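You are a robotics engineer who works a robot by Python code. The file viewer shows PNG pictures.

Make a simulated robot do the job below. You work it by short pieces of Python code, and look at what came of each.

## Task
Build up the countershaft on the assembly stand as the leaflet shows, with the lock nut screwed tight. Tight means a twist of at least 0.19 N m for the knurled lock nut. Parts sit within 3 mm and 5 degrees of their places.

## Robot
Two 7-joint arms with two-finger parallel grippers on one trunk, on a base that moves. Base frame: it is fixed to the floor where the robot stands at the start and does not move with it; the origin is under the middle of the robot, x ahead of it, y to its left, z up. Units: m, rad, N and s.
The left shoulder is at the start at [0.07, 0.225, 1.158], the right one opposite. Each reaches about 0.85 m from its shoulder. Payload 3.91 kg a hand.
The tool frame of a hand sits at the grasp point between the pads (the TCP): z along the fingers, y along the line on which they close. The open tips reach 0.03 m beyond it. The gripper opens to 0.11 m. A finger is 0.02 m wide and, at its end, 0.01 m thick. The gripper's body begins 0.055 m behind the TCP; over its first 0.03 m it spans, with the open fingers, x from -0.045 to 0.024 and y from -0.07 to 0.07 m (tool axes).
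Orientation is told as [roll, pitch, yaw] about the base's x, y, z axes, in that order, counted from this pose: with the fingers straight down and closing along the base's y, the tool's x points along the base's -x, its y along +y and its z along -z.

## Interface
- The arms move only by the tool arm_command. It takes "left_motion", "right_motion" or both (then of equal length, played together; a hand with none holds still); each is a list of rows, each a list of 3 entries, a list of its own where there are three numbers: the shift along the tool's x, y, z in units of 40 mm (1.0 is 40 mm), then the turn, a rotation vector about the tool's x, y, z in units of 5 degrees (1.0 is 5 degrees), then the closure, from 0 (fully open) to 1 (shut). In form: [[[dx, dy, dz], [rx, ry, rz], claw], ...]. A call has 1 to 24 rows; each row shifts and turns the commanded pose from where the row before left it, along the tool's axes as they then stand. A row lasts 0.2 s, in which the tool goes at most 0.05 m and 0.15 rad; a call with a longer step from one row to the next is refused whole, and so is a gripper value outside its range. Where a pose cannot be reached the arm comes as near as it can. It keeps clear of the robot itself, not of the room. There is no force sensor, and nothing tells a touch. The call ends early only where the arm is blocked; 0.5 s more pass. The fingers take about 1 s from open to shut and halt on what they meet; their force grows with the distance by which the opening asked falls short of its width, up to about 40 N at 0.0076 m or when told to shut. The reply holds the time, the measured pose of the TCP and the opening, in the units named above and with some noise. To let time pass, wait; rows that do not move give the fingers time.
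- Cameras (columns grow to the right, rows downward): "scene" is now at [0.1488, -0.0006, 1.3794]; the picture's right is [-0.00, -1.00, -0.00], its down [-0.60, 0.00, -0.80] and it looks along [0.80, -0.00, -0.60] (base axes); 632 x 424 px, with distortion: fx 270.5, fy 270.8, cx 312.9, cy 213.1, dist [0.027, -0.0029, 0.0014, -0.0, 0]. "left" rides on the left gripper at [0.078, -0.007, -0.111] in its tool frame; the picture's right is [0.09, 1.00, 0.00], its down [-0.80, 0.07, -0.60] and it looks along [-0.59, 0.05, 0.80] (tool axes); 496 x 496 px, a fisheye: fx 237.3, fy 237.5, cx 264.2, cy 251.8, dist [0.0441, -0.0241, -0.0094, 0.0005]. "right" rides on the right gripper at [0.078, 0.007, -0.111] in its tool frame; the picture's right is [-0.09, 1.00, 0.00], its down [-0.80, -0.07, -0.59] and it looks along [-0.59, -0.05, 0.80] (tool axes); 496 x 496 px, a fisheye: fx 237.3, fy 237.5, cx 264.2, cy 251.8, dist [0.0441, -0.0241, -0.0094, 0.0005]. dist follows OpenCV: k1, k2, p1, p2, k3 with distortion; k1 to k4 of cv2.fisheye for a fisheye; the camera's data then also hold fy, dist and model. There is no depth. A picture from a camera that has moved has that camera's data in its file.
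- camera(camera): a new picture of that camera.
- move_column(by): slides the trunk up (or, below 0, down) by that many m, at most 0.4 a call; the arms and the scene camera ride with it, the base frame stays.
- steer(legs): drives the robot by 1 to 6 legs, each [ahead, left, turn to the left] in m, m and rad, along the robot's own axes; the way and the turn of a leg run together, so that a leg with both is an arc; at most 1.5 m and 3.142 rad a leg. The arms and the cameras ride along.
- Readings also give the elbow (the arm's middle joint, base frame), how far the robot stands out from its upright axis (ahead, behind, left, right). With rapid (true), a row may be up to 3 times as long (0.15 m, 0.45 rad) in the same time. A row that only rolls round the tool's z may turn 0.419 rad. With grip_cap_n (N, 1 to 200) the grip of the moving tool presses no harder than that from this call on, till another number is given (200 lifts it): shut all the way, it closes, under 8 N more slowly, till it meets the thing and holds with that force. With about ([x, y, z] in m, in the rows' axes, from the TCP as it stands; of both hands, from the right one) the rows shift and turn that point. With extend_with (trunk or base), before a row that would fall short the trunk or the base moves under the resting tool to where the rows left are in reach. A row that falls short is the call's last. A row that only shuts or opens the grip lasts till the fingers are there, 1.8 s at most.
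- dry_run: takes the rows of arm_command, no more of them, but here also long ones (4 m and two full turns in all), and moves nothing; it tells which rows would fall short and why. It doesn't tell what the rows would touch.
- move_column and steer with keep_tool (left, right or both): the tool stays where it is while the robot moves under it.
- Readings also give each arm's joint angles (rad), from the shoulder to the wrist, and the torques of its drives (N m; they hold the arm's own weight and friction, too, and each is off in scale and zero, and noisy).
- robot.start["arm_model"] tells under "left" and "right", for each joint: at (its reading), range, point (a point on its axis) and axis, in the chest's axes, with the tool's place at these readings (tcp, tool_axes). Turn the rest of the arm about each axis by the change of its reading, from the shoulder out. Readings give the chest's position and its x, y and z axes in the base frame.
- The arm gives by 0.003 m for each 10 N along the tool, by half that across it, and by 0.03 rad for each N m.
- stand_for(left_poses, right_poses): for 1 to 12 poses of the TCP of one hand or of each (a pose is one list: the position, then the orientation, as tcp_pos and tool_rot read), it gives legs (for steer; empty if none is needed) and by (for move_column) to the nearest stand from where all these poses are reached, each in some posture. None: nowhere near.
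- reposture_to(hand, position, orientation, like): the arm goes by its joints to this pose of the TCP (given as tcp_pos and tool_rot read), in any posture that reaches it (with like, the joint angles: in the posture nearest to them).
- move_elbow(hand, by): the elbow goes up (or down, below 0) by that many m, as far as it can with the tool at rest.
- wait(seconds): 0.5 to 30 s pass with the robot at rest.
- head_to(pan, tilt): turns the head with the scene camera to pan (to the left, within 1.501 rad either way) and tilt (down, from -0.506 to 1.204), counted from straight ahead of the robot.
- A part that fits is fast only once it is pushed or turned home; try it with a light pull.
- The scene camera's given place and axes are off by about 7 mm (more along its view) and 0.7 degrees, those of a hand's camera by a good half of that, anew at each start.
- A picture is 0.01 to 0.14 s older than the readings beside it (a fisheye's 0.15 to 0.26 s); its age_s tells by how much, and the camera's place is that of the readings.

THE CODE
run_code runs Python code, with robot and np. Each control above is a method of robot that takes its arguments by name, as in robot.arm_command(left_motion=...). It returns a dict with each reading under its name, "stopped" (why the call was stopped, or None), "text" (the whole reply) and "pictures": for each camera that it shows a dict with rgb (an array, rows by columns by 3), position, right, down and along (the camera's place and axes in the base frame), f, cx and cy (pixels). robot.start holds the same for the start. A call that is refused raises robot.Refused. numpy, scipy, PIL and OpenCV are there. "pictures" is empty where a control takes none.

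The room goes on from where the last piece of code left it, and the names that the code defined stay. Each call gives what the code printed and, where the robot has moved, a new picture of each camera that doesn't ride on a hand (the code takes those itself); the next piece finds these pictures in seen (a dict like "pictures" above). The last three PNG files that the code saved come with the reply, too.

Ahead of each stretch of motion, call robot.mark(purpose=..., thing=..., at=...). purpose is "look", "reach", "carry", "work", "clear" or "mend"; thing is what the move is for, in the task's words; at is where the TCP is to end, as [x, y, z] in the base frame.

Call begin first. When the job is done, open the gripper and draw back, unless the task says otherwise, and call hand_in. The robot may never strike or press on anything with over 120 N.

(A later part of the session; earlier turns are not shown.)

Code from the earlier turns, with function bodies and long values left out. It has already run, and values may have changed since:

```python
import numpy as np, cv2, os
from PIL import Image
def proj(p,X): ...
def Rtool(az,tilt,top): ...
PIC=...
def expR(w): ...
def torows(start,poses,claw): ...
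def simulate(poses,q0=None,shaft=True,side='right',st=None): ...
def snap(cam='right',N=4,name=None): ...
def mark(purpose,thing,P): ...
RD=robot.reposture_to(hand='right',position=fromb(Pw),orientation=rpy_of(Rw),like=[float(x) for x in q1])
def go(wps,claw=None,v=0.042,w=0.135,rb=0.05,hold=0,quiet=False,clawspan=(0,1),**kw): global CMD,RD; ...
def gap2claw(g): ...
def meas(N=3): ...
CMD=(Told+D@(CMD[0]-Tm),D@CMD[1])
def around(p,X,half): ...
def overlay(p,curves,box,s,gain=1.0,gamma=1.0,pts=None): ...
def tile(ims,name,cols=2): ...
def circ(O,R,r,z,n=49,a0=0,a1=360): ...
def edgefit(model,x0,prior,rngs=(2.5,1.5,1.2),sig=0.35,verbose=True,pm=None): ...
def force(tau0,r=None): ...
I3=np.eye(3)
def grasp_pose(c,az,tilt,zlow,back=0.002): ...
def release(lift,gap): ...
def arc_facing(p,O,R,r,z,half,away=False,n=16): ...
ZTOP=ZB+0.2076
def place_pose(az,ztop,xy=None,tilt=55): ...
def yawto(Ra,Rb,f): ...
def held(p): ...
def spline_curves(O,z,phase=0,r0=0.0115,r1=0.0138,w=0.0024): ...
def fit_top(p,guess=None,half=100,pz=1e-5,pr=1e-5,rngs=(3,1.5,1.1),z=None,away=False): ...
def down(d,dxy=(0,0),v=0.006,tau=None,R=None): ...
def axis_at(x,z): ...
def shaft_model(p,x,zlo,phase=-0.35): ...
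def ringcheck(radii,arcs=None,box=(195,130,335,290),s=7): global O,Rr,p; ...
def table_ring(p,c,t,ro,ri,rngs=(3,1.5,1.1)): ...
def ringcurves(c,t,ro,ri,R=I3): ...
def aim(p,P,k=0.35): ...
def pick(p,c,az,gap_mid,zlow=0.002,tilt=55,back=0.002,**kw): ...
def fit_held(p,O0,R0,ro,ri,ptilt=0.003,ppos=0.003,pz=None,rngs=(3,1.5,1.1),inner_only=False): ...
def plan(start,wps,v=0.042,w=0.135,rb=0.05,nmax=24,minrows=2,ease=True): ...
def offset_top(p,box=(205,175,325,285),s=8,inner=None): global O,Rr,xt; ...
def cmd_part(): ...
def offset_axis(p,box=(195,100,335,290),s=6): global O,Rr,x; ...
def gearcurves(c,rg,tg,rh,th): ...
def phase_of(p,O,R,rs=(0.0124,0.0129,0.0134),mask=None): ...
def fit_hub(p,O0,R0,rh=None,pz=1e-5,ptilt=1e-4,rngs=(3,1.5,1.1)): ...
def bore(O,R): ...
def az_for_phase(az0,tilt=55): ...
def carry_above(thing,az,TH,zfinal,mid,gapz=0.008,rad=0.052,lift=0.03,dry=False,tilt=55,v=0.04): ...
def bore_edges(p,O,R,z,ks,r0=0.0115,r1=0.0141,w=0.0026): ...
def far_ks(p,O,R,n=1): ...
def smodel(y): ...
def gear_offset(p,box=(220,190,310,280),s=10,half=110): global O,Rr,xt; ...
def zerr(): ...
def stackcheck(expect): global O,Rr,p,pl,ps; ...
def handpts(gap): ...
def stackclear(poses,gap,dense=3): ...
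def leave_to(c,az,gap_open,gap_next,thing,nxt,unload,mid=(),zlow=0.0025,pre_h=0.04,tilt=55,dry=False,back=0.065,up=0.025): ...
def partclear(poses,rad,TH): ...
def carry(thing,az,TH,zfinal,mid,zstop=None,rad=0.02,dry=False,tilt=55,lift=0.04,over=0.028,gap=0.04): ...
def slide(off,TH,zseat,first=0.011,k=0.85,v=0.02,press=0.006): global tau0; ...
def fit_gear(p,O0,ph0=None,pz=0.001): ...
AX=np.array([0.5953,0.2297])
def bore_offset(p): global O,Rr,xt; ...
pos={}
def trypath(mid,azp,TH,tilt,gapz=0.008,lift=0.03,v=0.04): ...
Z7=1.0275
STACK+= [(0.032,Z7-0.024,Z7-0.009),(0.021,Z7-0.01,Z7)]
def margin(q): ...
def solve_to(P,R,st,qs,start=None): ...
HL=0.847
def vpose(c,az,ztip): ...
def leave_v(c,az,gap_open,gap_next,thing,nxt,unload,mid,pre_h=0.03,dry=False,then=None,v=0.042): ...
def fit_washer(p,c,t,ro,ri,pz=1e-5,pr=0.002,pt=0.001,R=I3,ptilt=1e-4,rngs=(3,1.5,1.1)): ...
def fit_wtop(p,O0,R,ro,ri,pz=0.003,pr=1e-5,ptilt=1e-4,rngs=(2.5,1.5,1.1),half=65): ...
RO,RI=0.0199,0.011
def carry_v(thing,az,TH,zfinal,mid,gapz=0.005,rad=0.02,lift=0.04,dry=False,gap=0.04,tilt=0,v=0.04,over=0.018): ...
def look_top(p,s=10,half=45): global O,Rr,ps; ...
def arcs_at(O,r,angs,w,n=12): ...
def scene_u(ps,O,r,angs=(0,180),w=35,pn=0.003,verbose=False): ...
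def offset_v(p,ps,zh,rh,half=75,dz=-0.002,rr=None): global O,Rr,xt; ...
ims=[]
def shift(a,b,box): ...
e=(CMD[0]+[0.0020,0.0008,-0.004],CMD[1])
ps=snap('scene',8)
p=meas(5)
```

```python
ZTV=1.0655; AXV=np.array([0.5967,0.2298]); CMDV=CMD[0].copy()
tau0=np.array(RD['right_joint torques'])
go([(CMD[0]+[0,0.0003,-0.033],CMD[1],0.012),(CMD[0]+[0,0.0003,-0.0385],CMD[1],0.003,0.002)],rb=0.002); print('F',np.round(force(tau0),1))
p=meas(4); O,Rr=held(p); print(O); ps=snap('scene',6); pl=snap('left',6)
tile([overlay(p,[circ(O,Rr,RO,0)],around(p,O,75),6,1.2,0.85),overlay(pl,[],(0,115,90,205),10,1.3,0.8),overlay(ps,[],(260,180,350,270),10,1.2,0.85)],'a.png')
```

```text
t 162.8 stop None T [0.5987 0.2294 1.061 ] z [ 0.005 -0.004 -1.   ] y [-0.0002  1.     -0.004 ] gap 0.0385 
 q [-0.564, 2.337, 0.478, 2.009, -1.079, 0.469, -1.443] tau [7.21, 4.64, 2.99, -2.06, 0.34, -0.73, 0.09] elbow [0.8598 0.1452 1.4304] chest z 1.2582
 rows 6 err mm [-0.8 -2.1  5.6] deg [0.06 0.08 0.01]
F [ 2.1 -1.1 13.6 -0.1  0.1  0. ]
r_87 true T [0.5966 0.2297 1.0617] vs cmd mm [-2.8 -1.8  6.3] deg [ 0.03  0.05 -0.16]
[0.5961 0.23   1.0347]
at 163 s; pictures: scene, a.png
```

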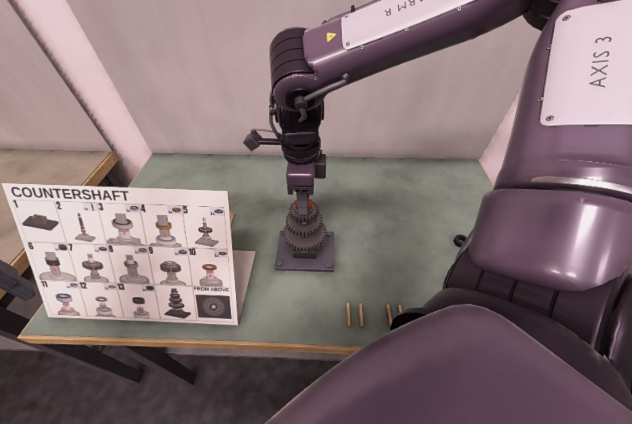

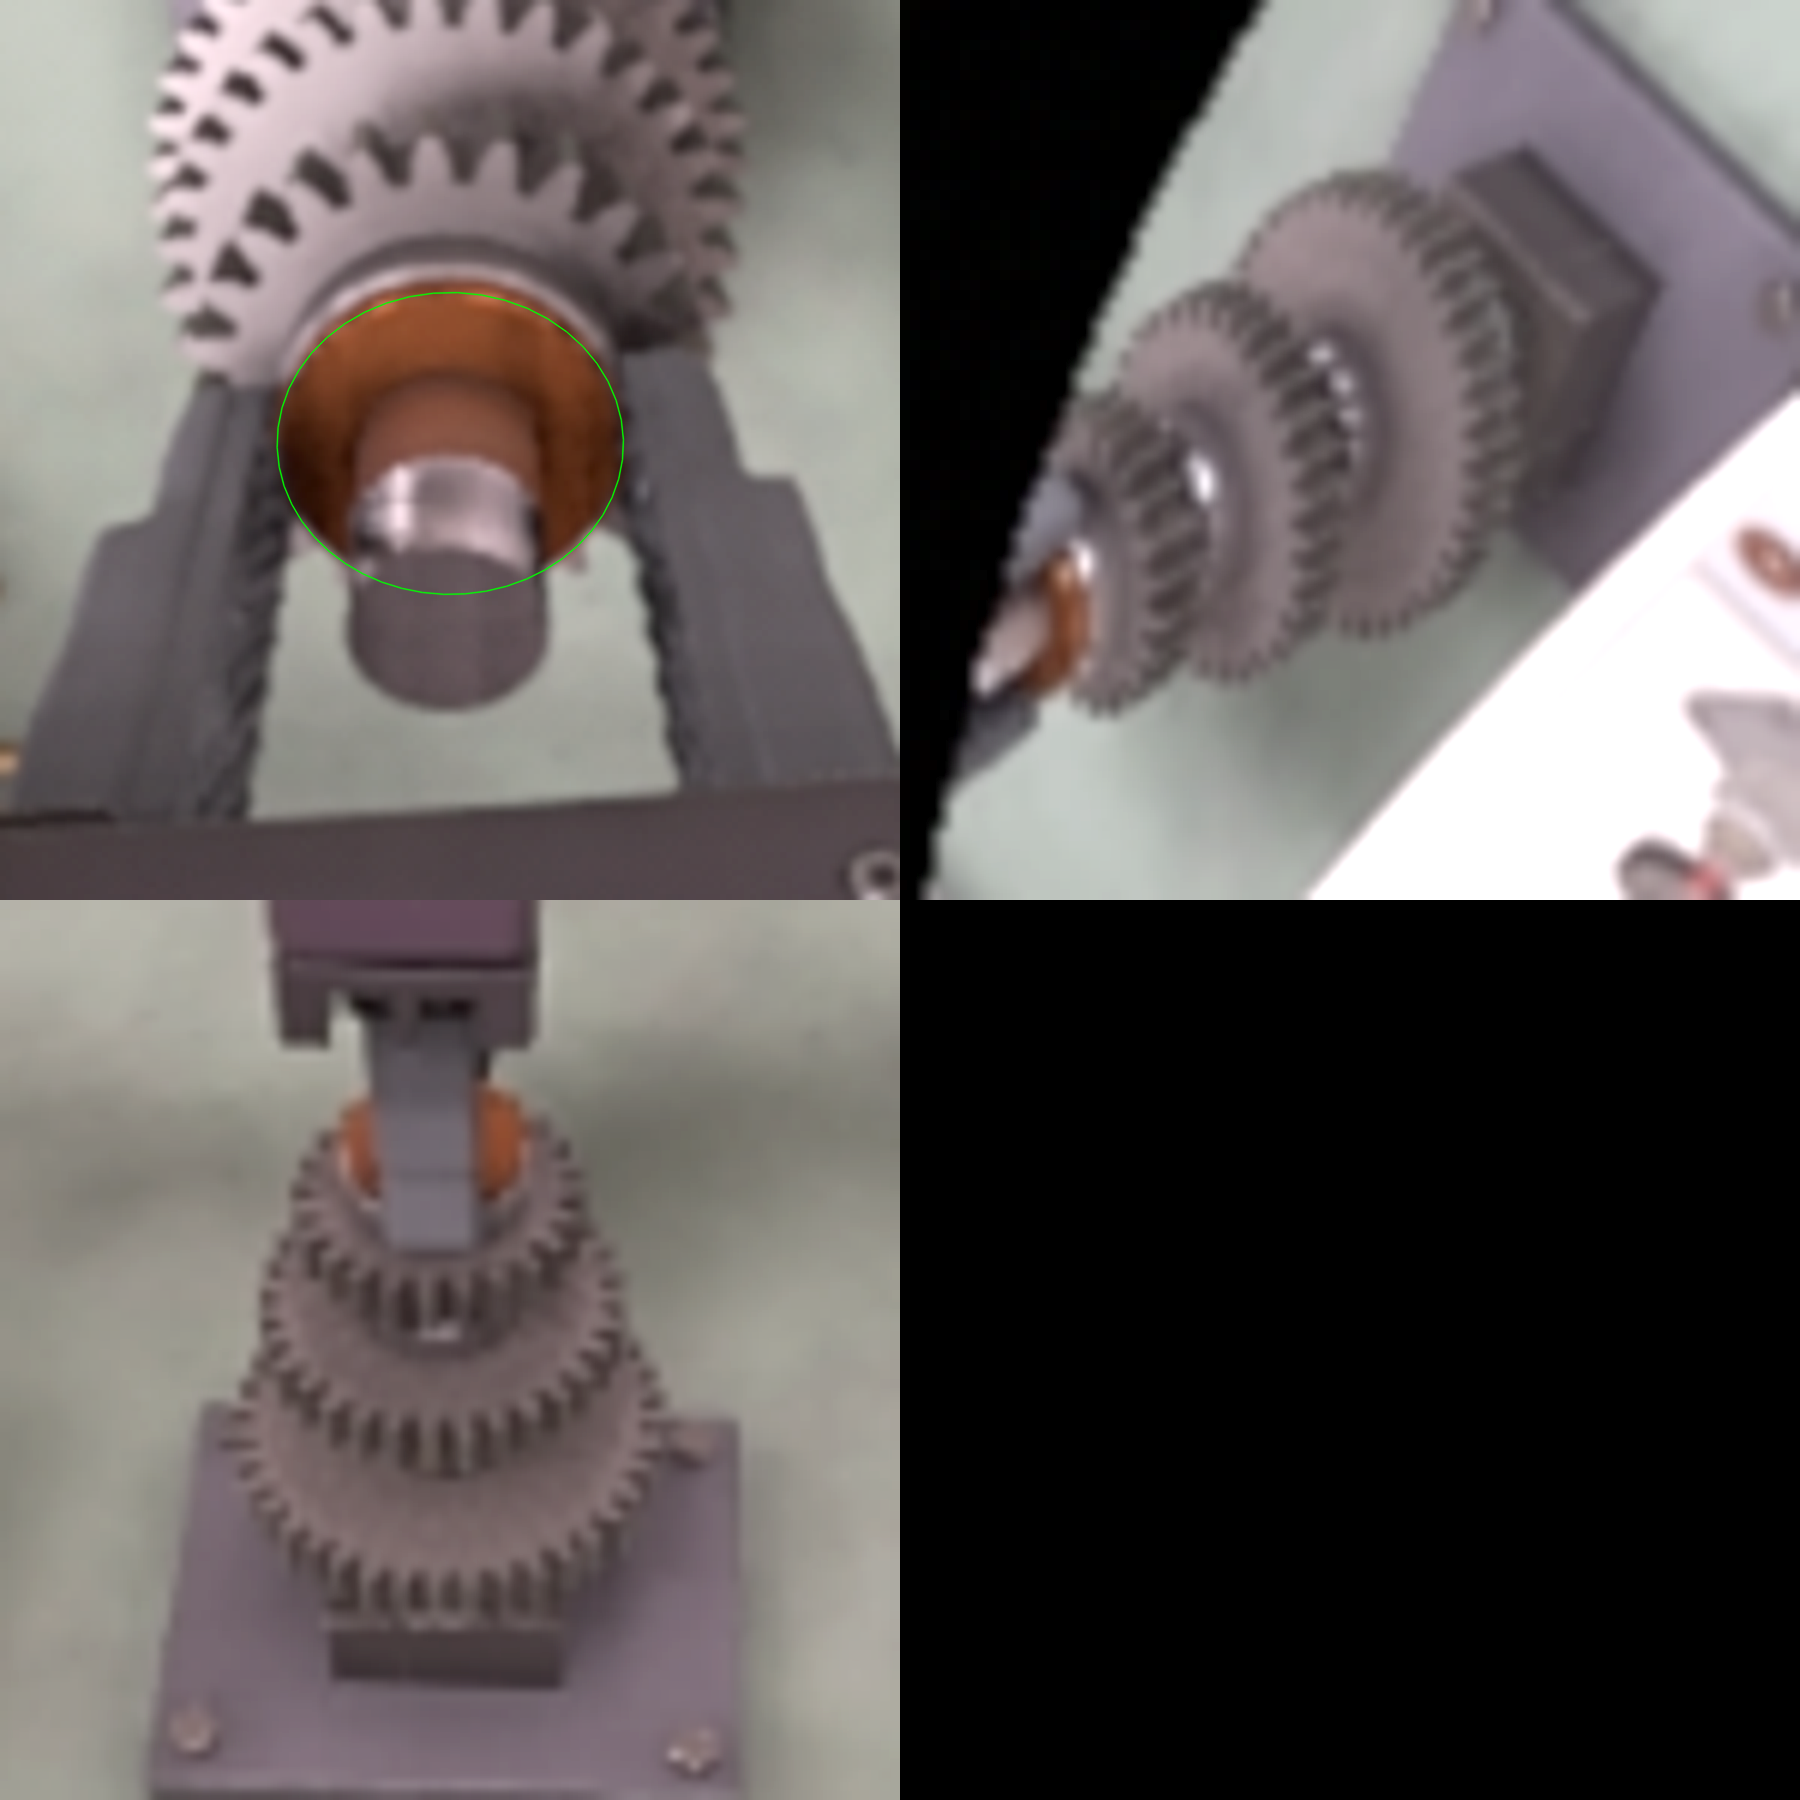

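```python
O,Rr=held(p)
def mt(x): return [(p,arc_facing(p,np.r_[O[0],x[1],x[0]],I3,x[2],0,150,True,40))]
x,sd=edgefit(mt,[1.068,O[1],0.01],[.006,.002,.0005],rngs=(4,2,1.1)); print('top z,n,r',x,'above washer top',x[0]-O[2])
def mh(x): return [(p,arc_facing(p,np.r_[O[0],x[1],x[0]],I3,0.021,0,45,False,20))]
y,sd=edgefit(mh,[1.030,O[1]],[.006,.001],rngs=(1.5,1.1)); print('hub',y,'below washer top',O[2]-y[0])
box=around(p,O+[0,0,0.005],62)
tile([overlay(p,[mt(x)[0][1],mh(y)[0][1],circ(O,Rr,RO,0),circ(O,Rr,RO,-0.004,20,140,220)],box,7,1.3,0.8),overlay(p,[],box,7,1.3,0.8)],'a.png')
```

```text
res 0.05/0.32(39)
top z,n,r [1.069  0.2298 0.0098] above washer top 0.03430632521820254
res 0.01/0.09(20)
hub [1.0286 0.2298] below washer top 0.006090490265671322
at 163 s; pictures: a.png
```

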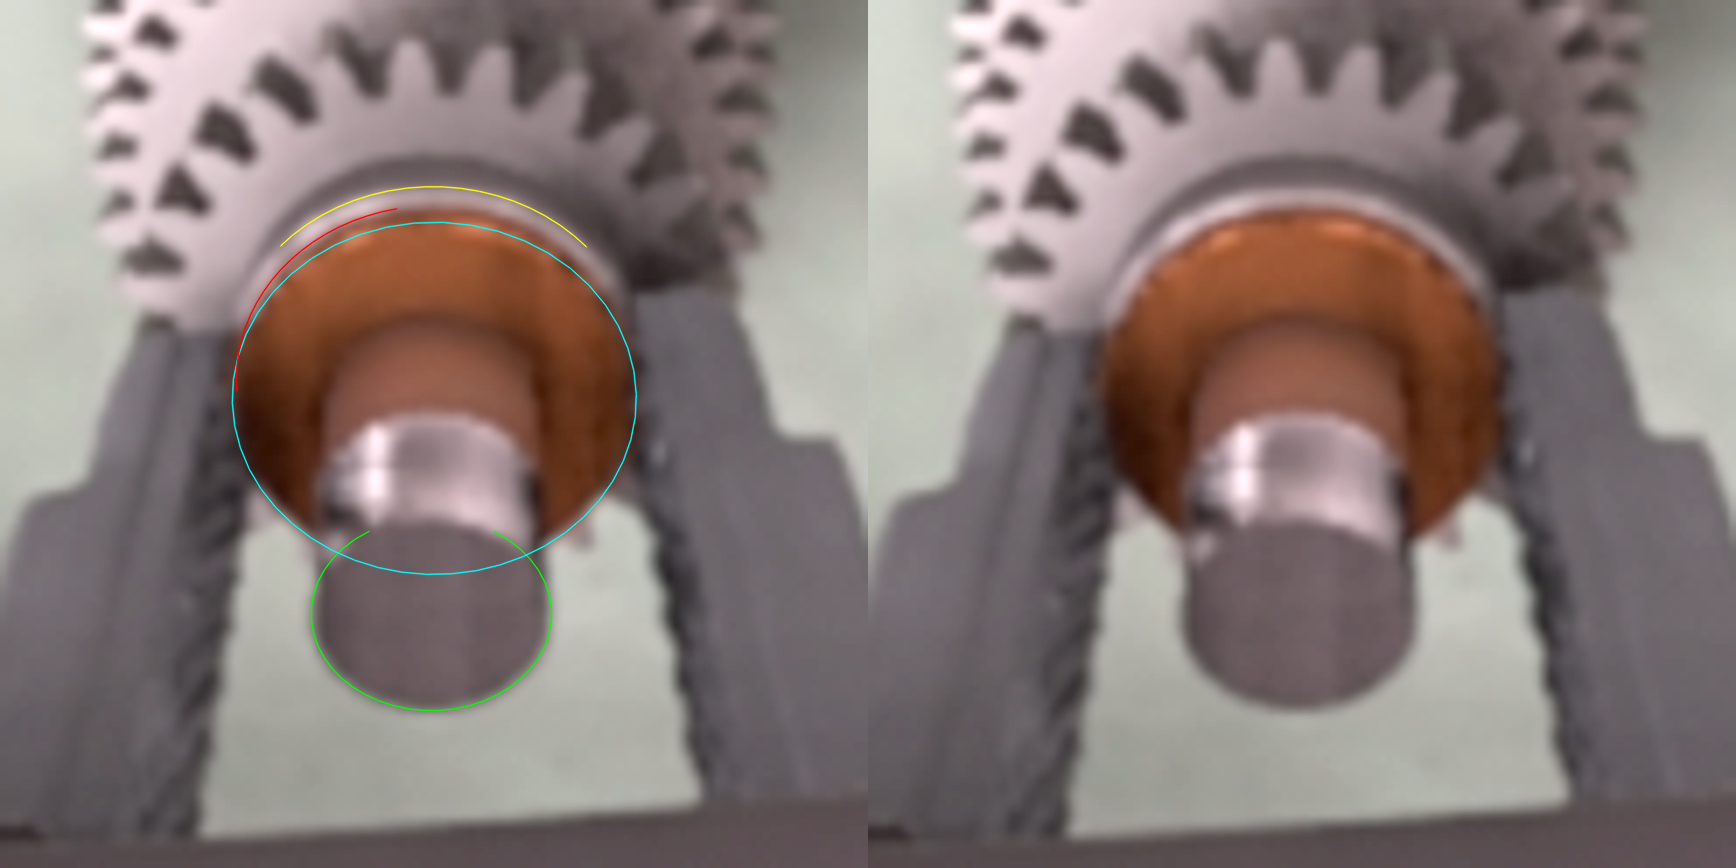

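```python
Z8=1.034; STACK+=[(0.020,Z7,Z8)]
def leave_g(Pg,Rg,gap_open,gap_next,thing,nxt,unload,mid,pre,dry=False,then=None,v=0.042):
    start=(CMD[0]+[0,0,unload],CMD[1])
    wps=[(np.array(m[0]),yawto(CMD[1],Rg,m[1])) for m in mid]+[(pre,Rg)]
    poses=plan(start,wps,v=v); sim=simulate(poses+[(Pg,Rg)]); sc_=stackclear([start]+poses+[(Pg,Rg)],gap_open)
    print('rows',len(poses),'ik err %.4f'%sim[:,0].max(),'clear',sim[:,1:4].min(0),'stack mm',sc_[:6],'end q',sim[-1,4:])
    t=robot.dry_run(right_motion=torows(CMD,poses+[(Pg,Rg)]+(then or []),0.3)[:24])['text']; print(t)
    if dry or 'every row' not in t or sim[:,1:4].min()<0.01 or sc_[1:].min()<5: return None
    mark('clear',thing,wps[0][0]); release([0,0,unload],gap_open)
    mark('reach',nxt,Pg); go(wps,claw=gap2claw(gap_next),clawspan=(0.4,1),v=v)
    return meas(4)
c=pos['blue']; TILT=30
for az in (45,60,75,90):
    Pg,Rg=grasp_pose(c,az,TILT,HL+0.002,back=-0.003); Rp=Rtool(90,TILT,1)
    then=[(Pg+[0,0,0.04],Rg),(np.array([0.93,0.26,1.0]),yawto(Rg,Rp,.7)),(np.array([0.71,0.24,1.135]),Rp),(np.r_[AX,1.135],Rp),(np.r_[AX,1.06],Rp)]
    leave_g(Pg,Rg,0.056,0.07,'copper washer','blue bearing',0.006,[(CMD[0]+[0.06,0,0.02],0.05),((0.88,0.255,1.02),0.5)],Pg+[0,0,0.04],dry=True,then=then)
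```

```text
rows 14 ik err 0.0000 clear [0.0898 0.0393 0.1476] stack mm [  6  18  44  75 106 137] end q [ 1.1823  2.2213 -2.1659  1.4621 -0.2022  0.6238 -2.0719]
every row is in reach
rows 15 ik err 0.0000 clear [0.0886 0.0384 0.1476] stack mm [  6  17  41  69 101 127] end q [ 1.1367  2.1239 -2.1727  1.3393 -0.209   0.8041 -2.2712]
every row is in reach
rows 15 ik err 0.0000 clear [0.0885 0.0384 0.1476] stack mm [  6  17  41  70 102 128] end q [ 1.0583  2.0127 -2.1716  1.2189 -0.1997  0.9668 -2.459 ]
every row is in reach
rows 15 ik err 0.0000 clear [0.0885 0.0385 0.1476] stack mm [  6  17  42  72 104 129] end q [ 0.9319  1.8996 -2.1385  1.1082 -0.1785  1.1055 -2.6402]
every row is in reach
at 163 s; pictures: scene
```

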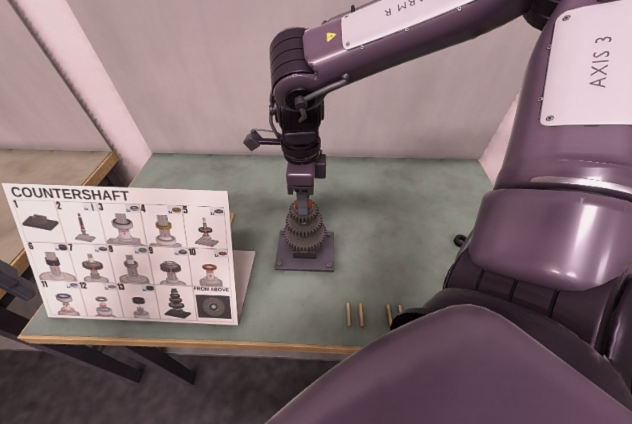

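```python
az=65
Pg,Rg=grasp_pose(c,az,TILT,HL+0.002,back=-0.003)
p=leave_g(Pg,Rg,0.056,0.07,'copper washer','blue bearing',0.006,[(CMD[0]+[0.06,0,0.02],0.05),((0.88,0.255,1.02),0.5)],Pg+[0,0,0.04])
if p is not None:
    cc=np.r_[c[:2],HL]; ps=snap('scene',6)
    tile([overlay(p,[],(0,0,496,496),2,1.1,0.9),overlay(p,ringcurves(cc,0.014,0.0235,0.0102),around(p,cc+[0,0,0.014],45),10,1.1,0.9),overlay(ps,[],(270,180,340,250),12,1.2,0.85)],'a.png')
```

```text
rows 15 ik err 0.0000 clear [0.0886 0.0384 0.1476] stack mm [  6  17  41  70 101 127] end q [ 1.1147  2.0878 -2.174   1.2985 -0.2078  0.8606 -2.335 ]
every row is in reach
t 163.7 stop None T [0.599  0.2304 1.0613] z [ 0.005 -0.005 -1.   ] y [-0.0002  1.     -0.005 ] gap 0.0564 
 q [-0.553, 2.334, 0.475, 2.016, -1.082, 0.469, -1.442] tau [12.11, 5.52, 5.69, -2.95, 0.07, -0.18, 0.08] elbow [0.863  0.1465 1.4308] chest z 1.2587
 rows 2 err mm [-0.5 -1.1 -0.1] deg [-0.    0.08  0.01]
t 167.3 stop None T [1.1133 0.2529 0.9198] z [-0.4523  0.2056 -0.8678] y [ 0.418   0.9084 -0.0026] gap 0.0705 
 q [0.974, 2.173, -2.009, 1.391, -0.251, 0.881, -2.33] tau [-3.6, 9.33, 4.7, -3.0, 0.59, 0.05, 0.09] elbow [ 1.0748 -0.0117  1.3384] chest z 1.2577
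 rows 15 err mm [-3.4  0.9 -0.2] deg [-0.22 -0.12  0.29]
r_90 true T [1.1151 0.2528 0.9186] vs cmd mm [-1.6  0.8 -1.4] deg [-0.32 -0.05  0.28]
at 167 s; pictures: scene, a.png
```

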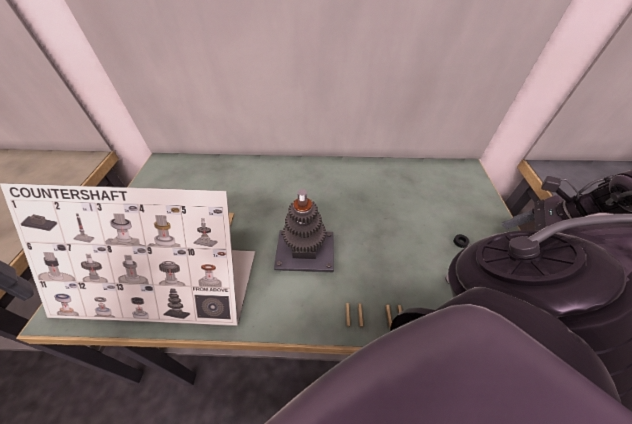

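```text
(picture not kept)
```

```python
pblue=p; TH=0.014
def fit_circles(p,O0,R,radii,pz=1e-5,pr=0.001,ptilt=1e-4,rngs=(2,1.3,1.0),arcs=None):
    k=len(radii)
    def model(x): return [(p,circ(x[:3],expR([x[3],x[4],0])@R,x[5+i],0,40,0,351)) for i in range(k)]
    x,sd=edgefit(model,np.r_[O0,0,0,radii],[.003,.003,pz,ptilt,ptilt]+[pr]*k,rngs=rngs); print(x); return x,[e[1] for e in model(x)]
x,cv=fit_circles(p,cc+[0,0,TH],I3,[0.0102,0.014,0.0198,0.0235]); BR=x[5:].copy()
p=pick(p,x[:3],az,0.058,zlow=0.0015,tilt=TILT,back=-0.003)
x,cv=fit_circles(p,x[:3],I3,BR[:3],pz=0.003,pr=1e-5,rngs=(3,1.5,1)); O=x[:3]
tile([overlay(p,cv,around(p,O,55),8,1.1,0.9),overlay(p,[],around(p,O,55),8,1.1,0.9)],'a.png')
```

```text
res -0.01/0.17(40) -0.00/0.12(40) -0.00/0.15(40) 0.00/0.23(40)
[ 1.1084  0.256   0.861   0.     -0.      0.0105  0.0138  0.02    0.0232]
t 170.1 stop None T [1.116  0.2514 0.8817] z [-0.4545  0.2072 -0.8663] y [ 0.4175  0.9087 -0.0017] gap 0.0458 
 q [1.082, 2.1, -2.159, 1.321, -0.183, 0.86, -2.325] tau [-3.42, 8.05, 4.18, -2.42, 0.67, 0.14, 0.03] elbow [ 1.0757 -0.0001  1.3149] chest z 1.2577
 rows 4 err mm [-1.7 -0.1  0.2] deg [-0.1   0.01  0.32]
F [ 0.4 -0.5  3.2 -0.  -0.2 -0.1]
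r_92 true T [1.1168 0.2514 0.8803] vs cmd mm [-0.9 -0.1 -1.2] deg [-0.14  0.    0.37]
res 0.01/0.25(40) -0.04/0.18(40) 0.01/0.15(40)
[1.1082 0.2558 0.8615 0.     0.     0.0105 0.0138 0.02  ]
at 170 s; pictures: scene, a.png
```

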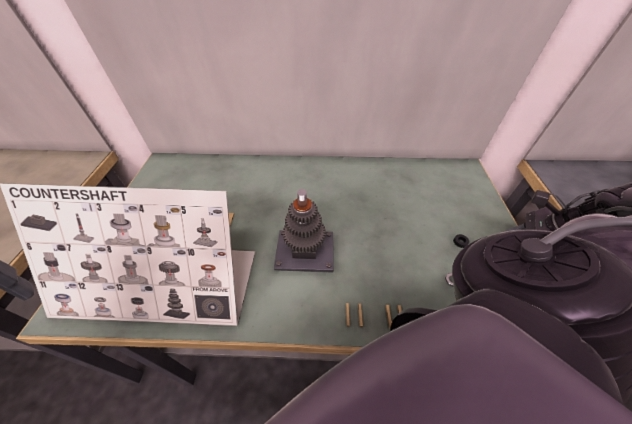

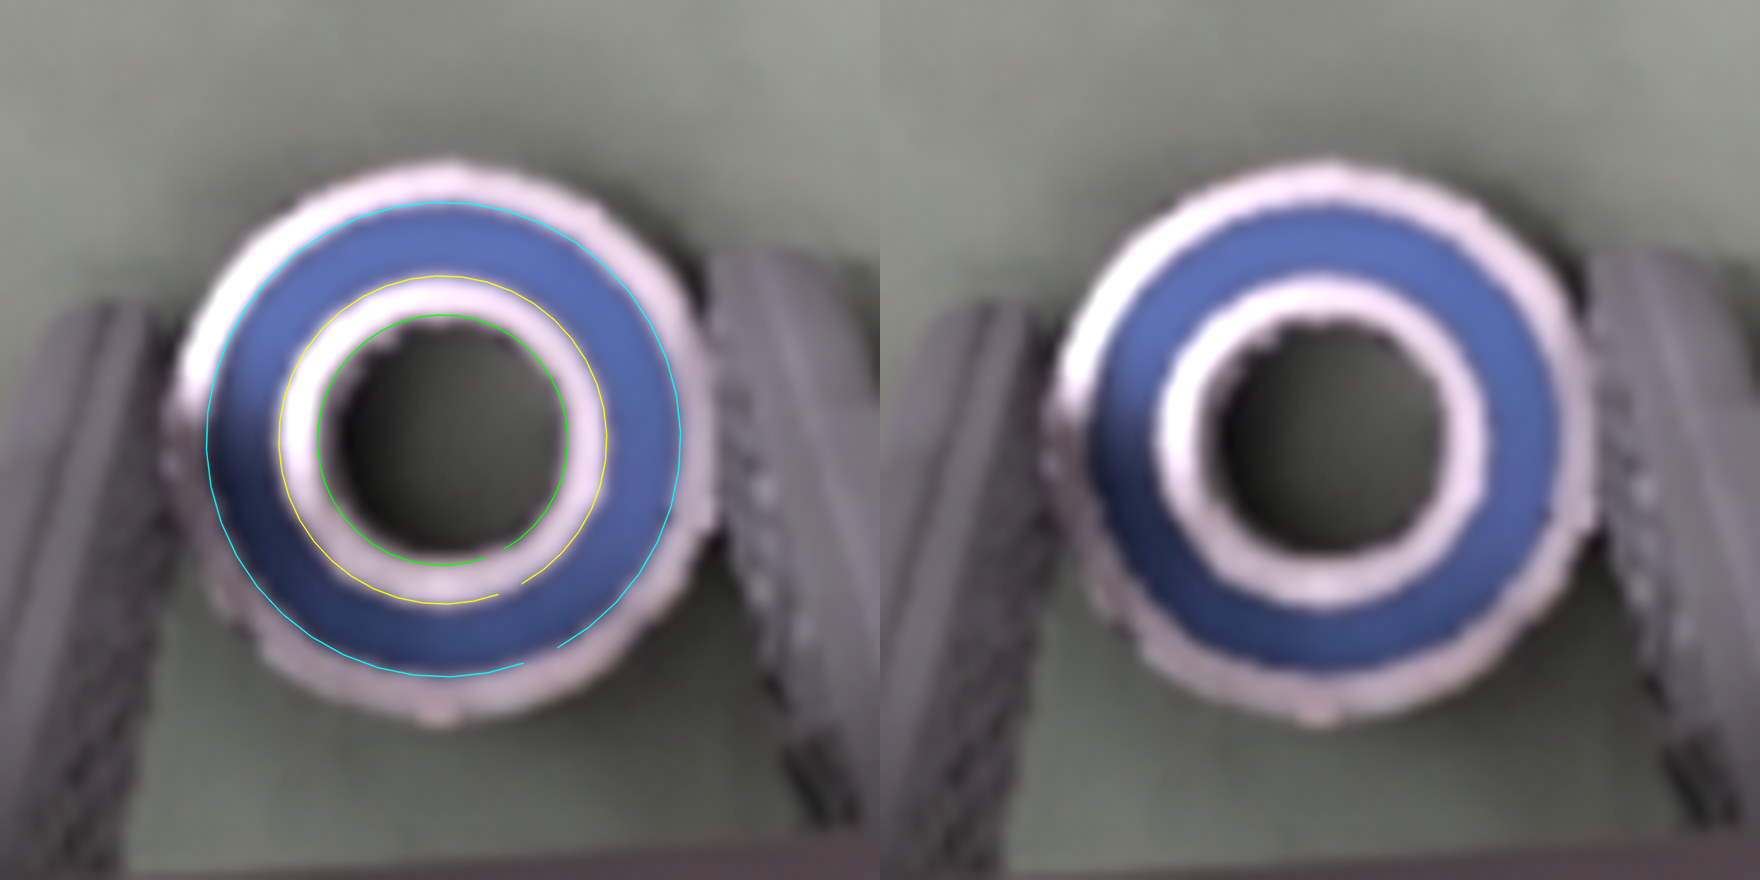

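```python
T,R=p['tool']; HT=R.T@(O-T); HR=R.T@I3; print(HT); RO,RI=0.0233,0.0105
p=carry_v('blue bearing',90,TH,Z8+TH,[((0.93,0.255,1.0),0.6),((0.70,0.238,1.122),1.0)],gapz=0.006,rad=0.0235,gap=0.047,tilt=TILT,lift=0.035)
if p is not None: look_top(p)
```

```text
[-0.001   0.0004  0.021 ]
rows 19 ik err 1.581705422808146e-08 clear [0.1648 0.0735 0.169 ] end q [ 0.1435  1.974  -0.0912  2.1927 -0.8205  0.4178 -1.5699] 
 hand [436 412 376 341 307 273 242 214 183 157 128 107  81  57  41  31  24  18  16] 
 part [440 415 379 342 306 270 237 206 176 146 117  93  68  40  24  23  20 990 990]
every row is in reach
t 174.8 stop None T [0.6058 0.2274 1.107 ] z [-0.503  -0.0046 -0.8643] y [ 0.0027  1.     -0.0069] gap 0.0458 
 q [0.232, 1.904, -0.129, 2.21, -0.902, 0.396, -1.592] tau [7.5, 9.15, 7.36, -1.96, 1.18, -0.23, 0.05] elbow [1.0062 0.1033 1.3548] chest z 1.2579
 rows 19 err mm [ 0.4 -1.6 -0.6] deg [-0.27  0.25 -0.16]
r_93 true T [0.6044 0.2278 1.1069] vs cmd mm [-1.  -1.2 -0.8] deg [-0.29  0.19 -0.18]
part [0.5947 0.2281 1.0882] [0.0033 0.005  1.    ]
at 175 s; pictures: scene, a.png
```

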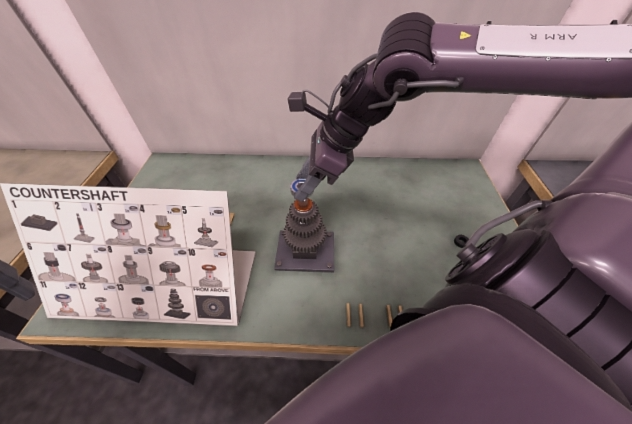

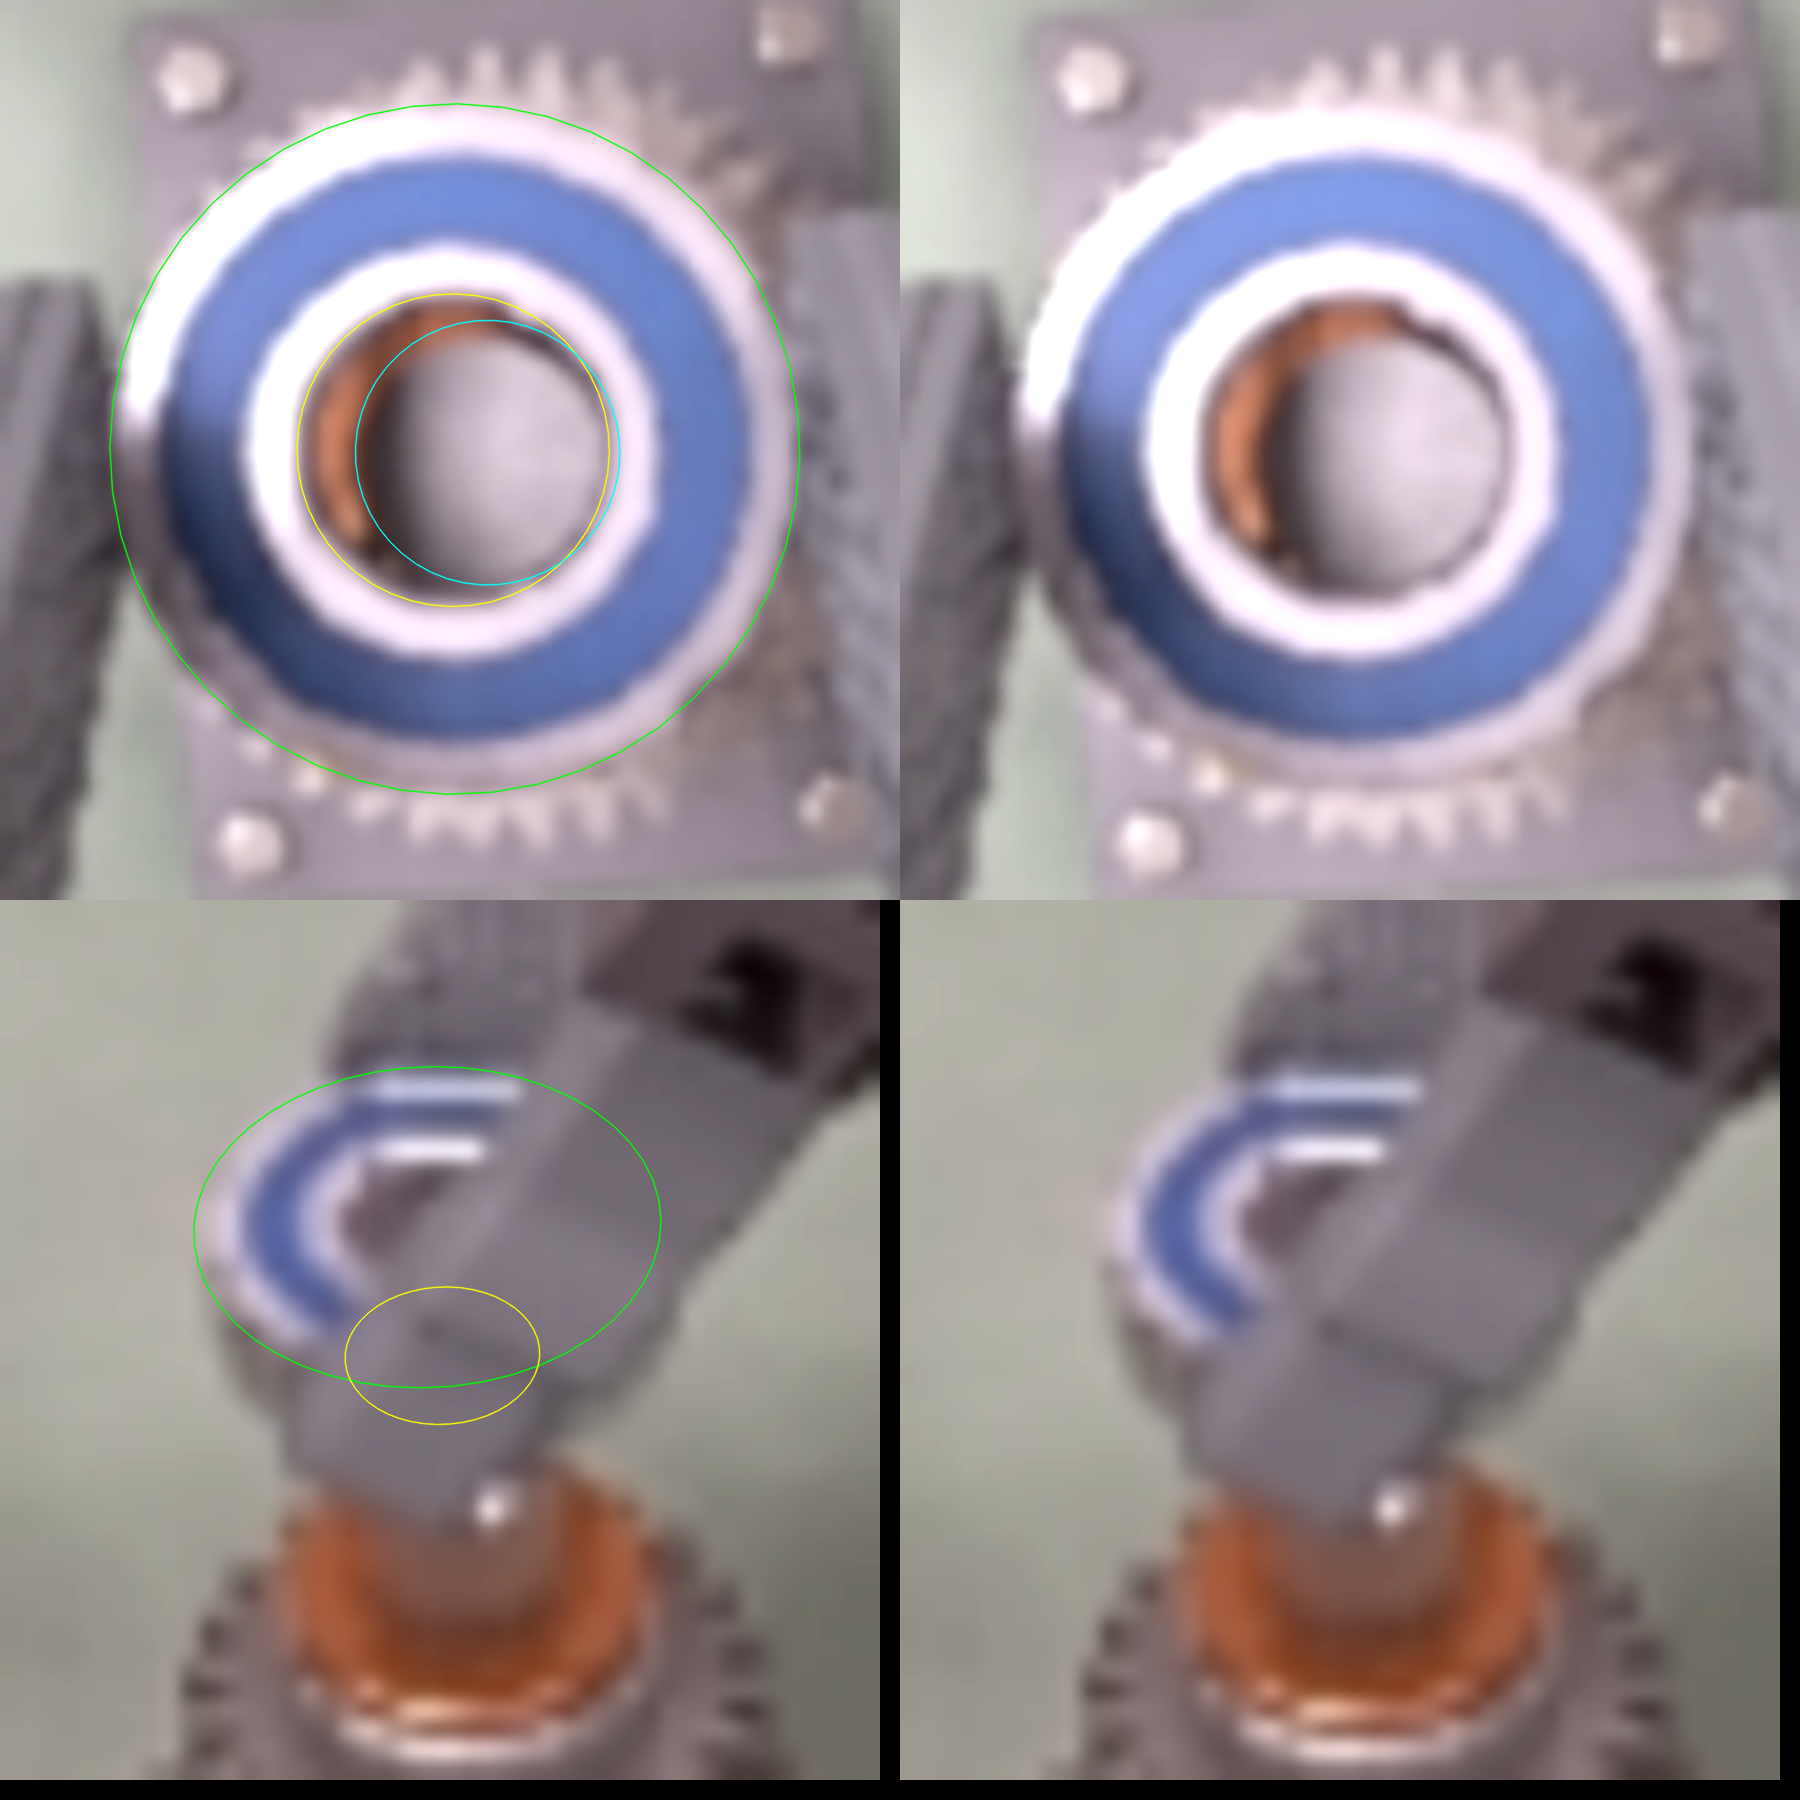

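```python
def bearing_off(p,a0=165,a1=305,guess=(0.0015,0.002),r=0.0098):
    global O,Rr
    O,Rr=held(p); x,cv=fit_circles(p,O,Rr,BR[1:3],pz=1e-5,pr=0.0005,rngs=(1.3,1)); Ob=x[:3]-Rr[:,2]*TH
    def model(y): return [(p,circ(np.r_[y[:2],ZTOP],I3,y[2],0,24,a0,a1))]
    y,sd=edgefit(model,np.r_[Ob[:2]+guess,r],[.003,.003,.00015],rngs=(1.5,1.1,1)); off=Ob[:2]-y[:2]
    print('top',y,'bore bottom',Ob,'slip',(x[:3]-O)*1e3,'OFF mm',off*1e3)
    box=around(p,O,24); tile([overlay(p,[model(y)[0][1],circ(Ob,Rr,0.0103,0),circ(np.r_[y[:2],ZTOP],I3,y[2],0,20,a1+10,a0+350)],box,19,1.0,0.9),overlay(p,[],box,19,1.0,0.9)],'a.png'); return off
off=bearing_off(p)
```

```text
res -0.00/0.14(40) -0.02/0.21(40)
[0.5948 0.2281 1.0882 0.     0.     0.0137 0.02  ]
res -0.02/0.12(22)
top [0.5963 0.2291 0.0097] bore bottom [0.5947 0.228  1.0742] slip [ 0.056   0.0139 -0.    ] OFF mm [-1.5553 -1.0267]
at 175 s; pictures: a.png
```

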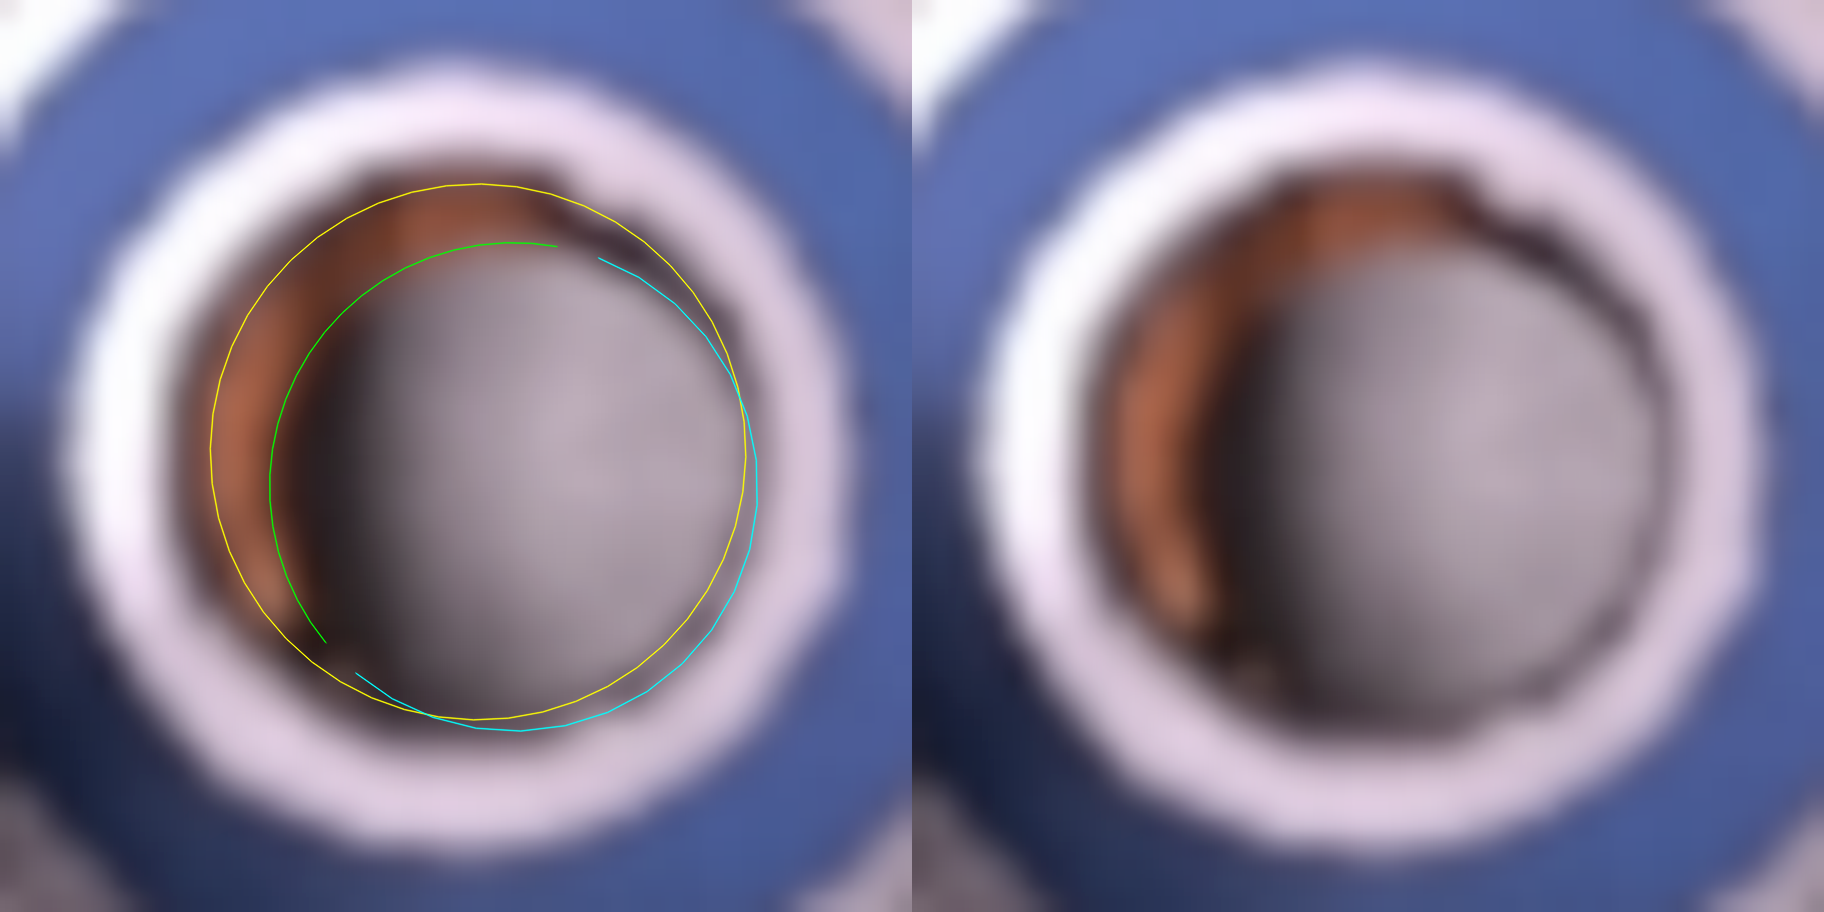

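```python
go([(CMD[0]+[0.0015,0.0011,-0.004],CMD[1])],v=0.003)
p=meas(5); off=bearing_off(p,guess=(0.0004,0.0004))
```

```text
t 175.7 stop None T [0.6066 0.2281 1.1035] z [-0.5012 -0.0046 -0.8653] y [ 0.0027  1.     -0.0069] gap 0.0458 
 q [0.229, 1.902, -0.14, 2.206, -0.897, 0.391, -1.6] tau [7.66, 8.77, 7.23, -2.15, 1.26, -0.25, 0.04] elbow [1.0072 0.1021 1.3559] chest z 1.2579
 rows 3 err mm [-0.4 -2.1 -0.1] deg [-0.27  0.14 -0.16]
r_95 true T [0.6047 0.2287 1.1032] vs cmd mm [-2.2 -1.5 -0.4] deg [-0.33  0.15 -0.15]
res -0.00/0.14(40) -0.02/0.21(40)
[0.5951 0.229  1.0845 0.     0.     0.0137 0.02  ]
res -0.01/0.26(21)
top [0.5949 0.2295 0.0097] bore bottom [0.5951 0.2289 1.0705] slip [ 0.0635  0.0029 -0.    ] OFF mm [ 0.1085 -0.6113]
at 176 s; pictures: scene, a.png
```

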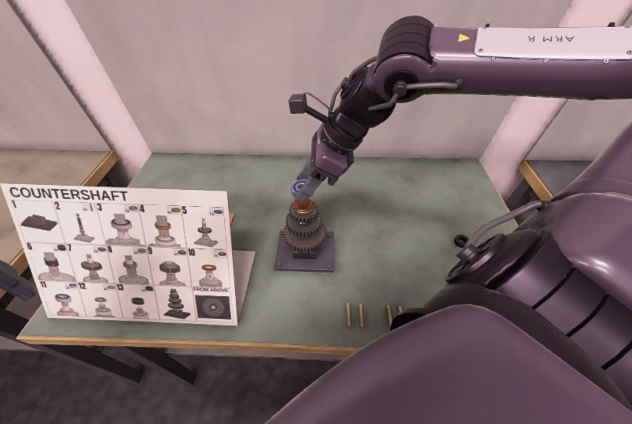

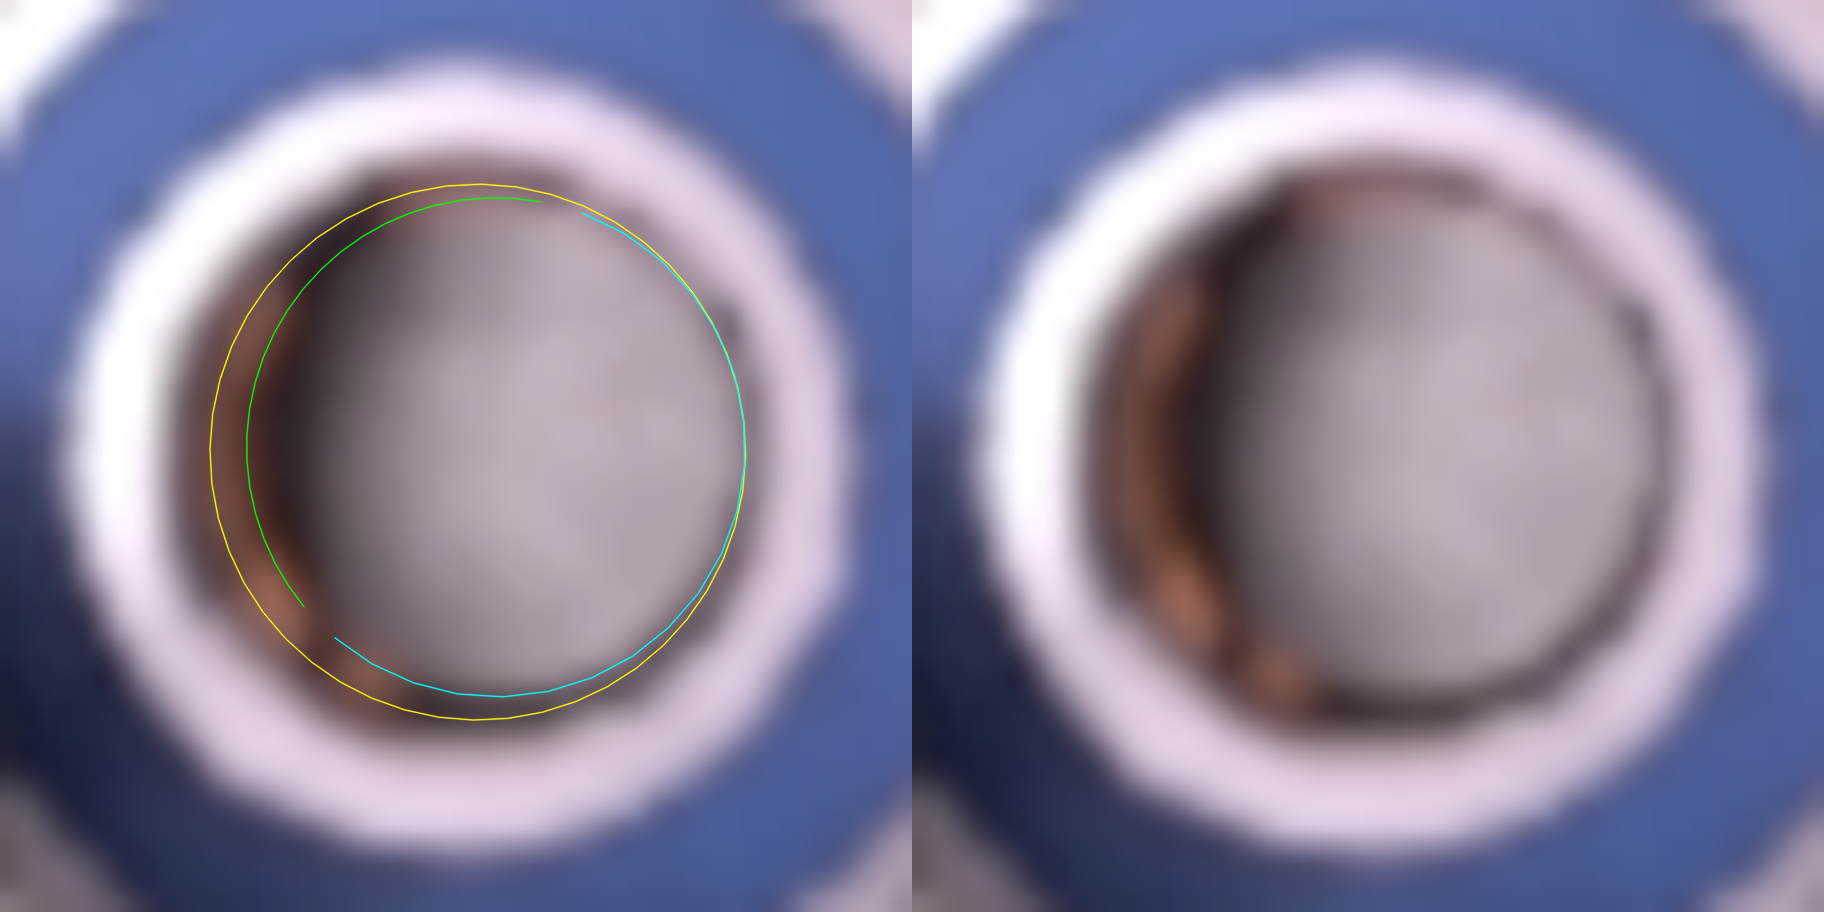

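```python
lag,F=down(0.009,(-0.0001,0.0007),v=0.003)
p=meas(5); O,Rr=held(p); print(O)
box=around(p,O,45); tile([overlay(p,[circ(O,Rr,BR[2],0),circ(O,Rr,RI,0)],box,10,1.0,0.9),overlay(p,[],box,10,1.0,0.9)],'a.png')
```

```text
t 177.0 stop None T [0.606  0.2302 1.0948] z [-0.5012 -0.0056 -0.8653] y [ 0.0022  1.     -0.0078] gap 0.0458 
 q [0.213, 1.892, -0.154, 2.203, -0.885, 0.37, -1.614] tau [7.7, 9.38, 7.65, -2.32, 1.16, -0.41, 0.07] elbow [1.0044 0.1067 1.3546] chest z 1.2579
 rows 5 err mm [-0.8 -0.6  0.2] deg [-0.32  0.14 -0.13]
 lag mm 0.3 F [-0.6  0.1 -1.2 -0.1  0.1  0.1]
r_96 true T [0.6065 0.2298 1.0935] vs cmd mm [-0.3 -1.1 -1.1] deg [-0.39  0.19 -0.25]
[0.5968 0.23   1.0748]
at 177 s; pictures: scene, a.png
```

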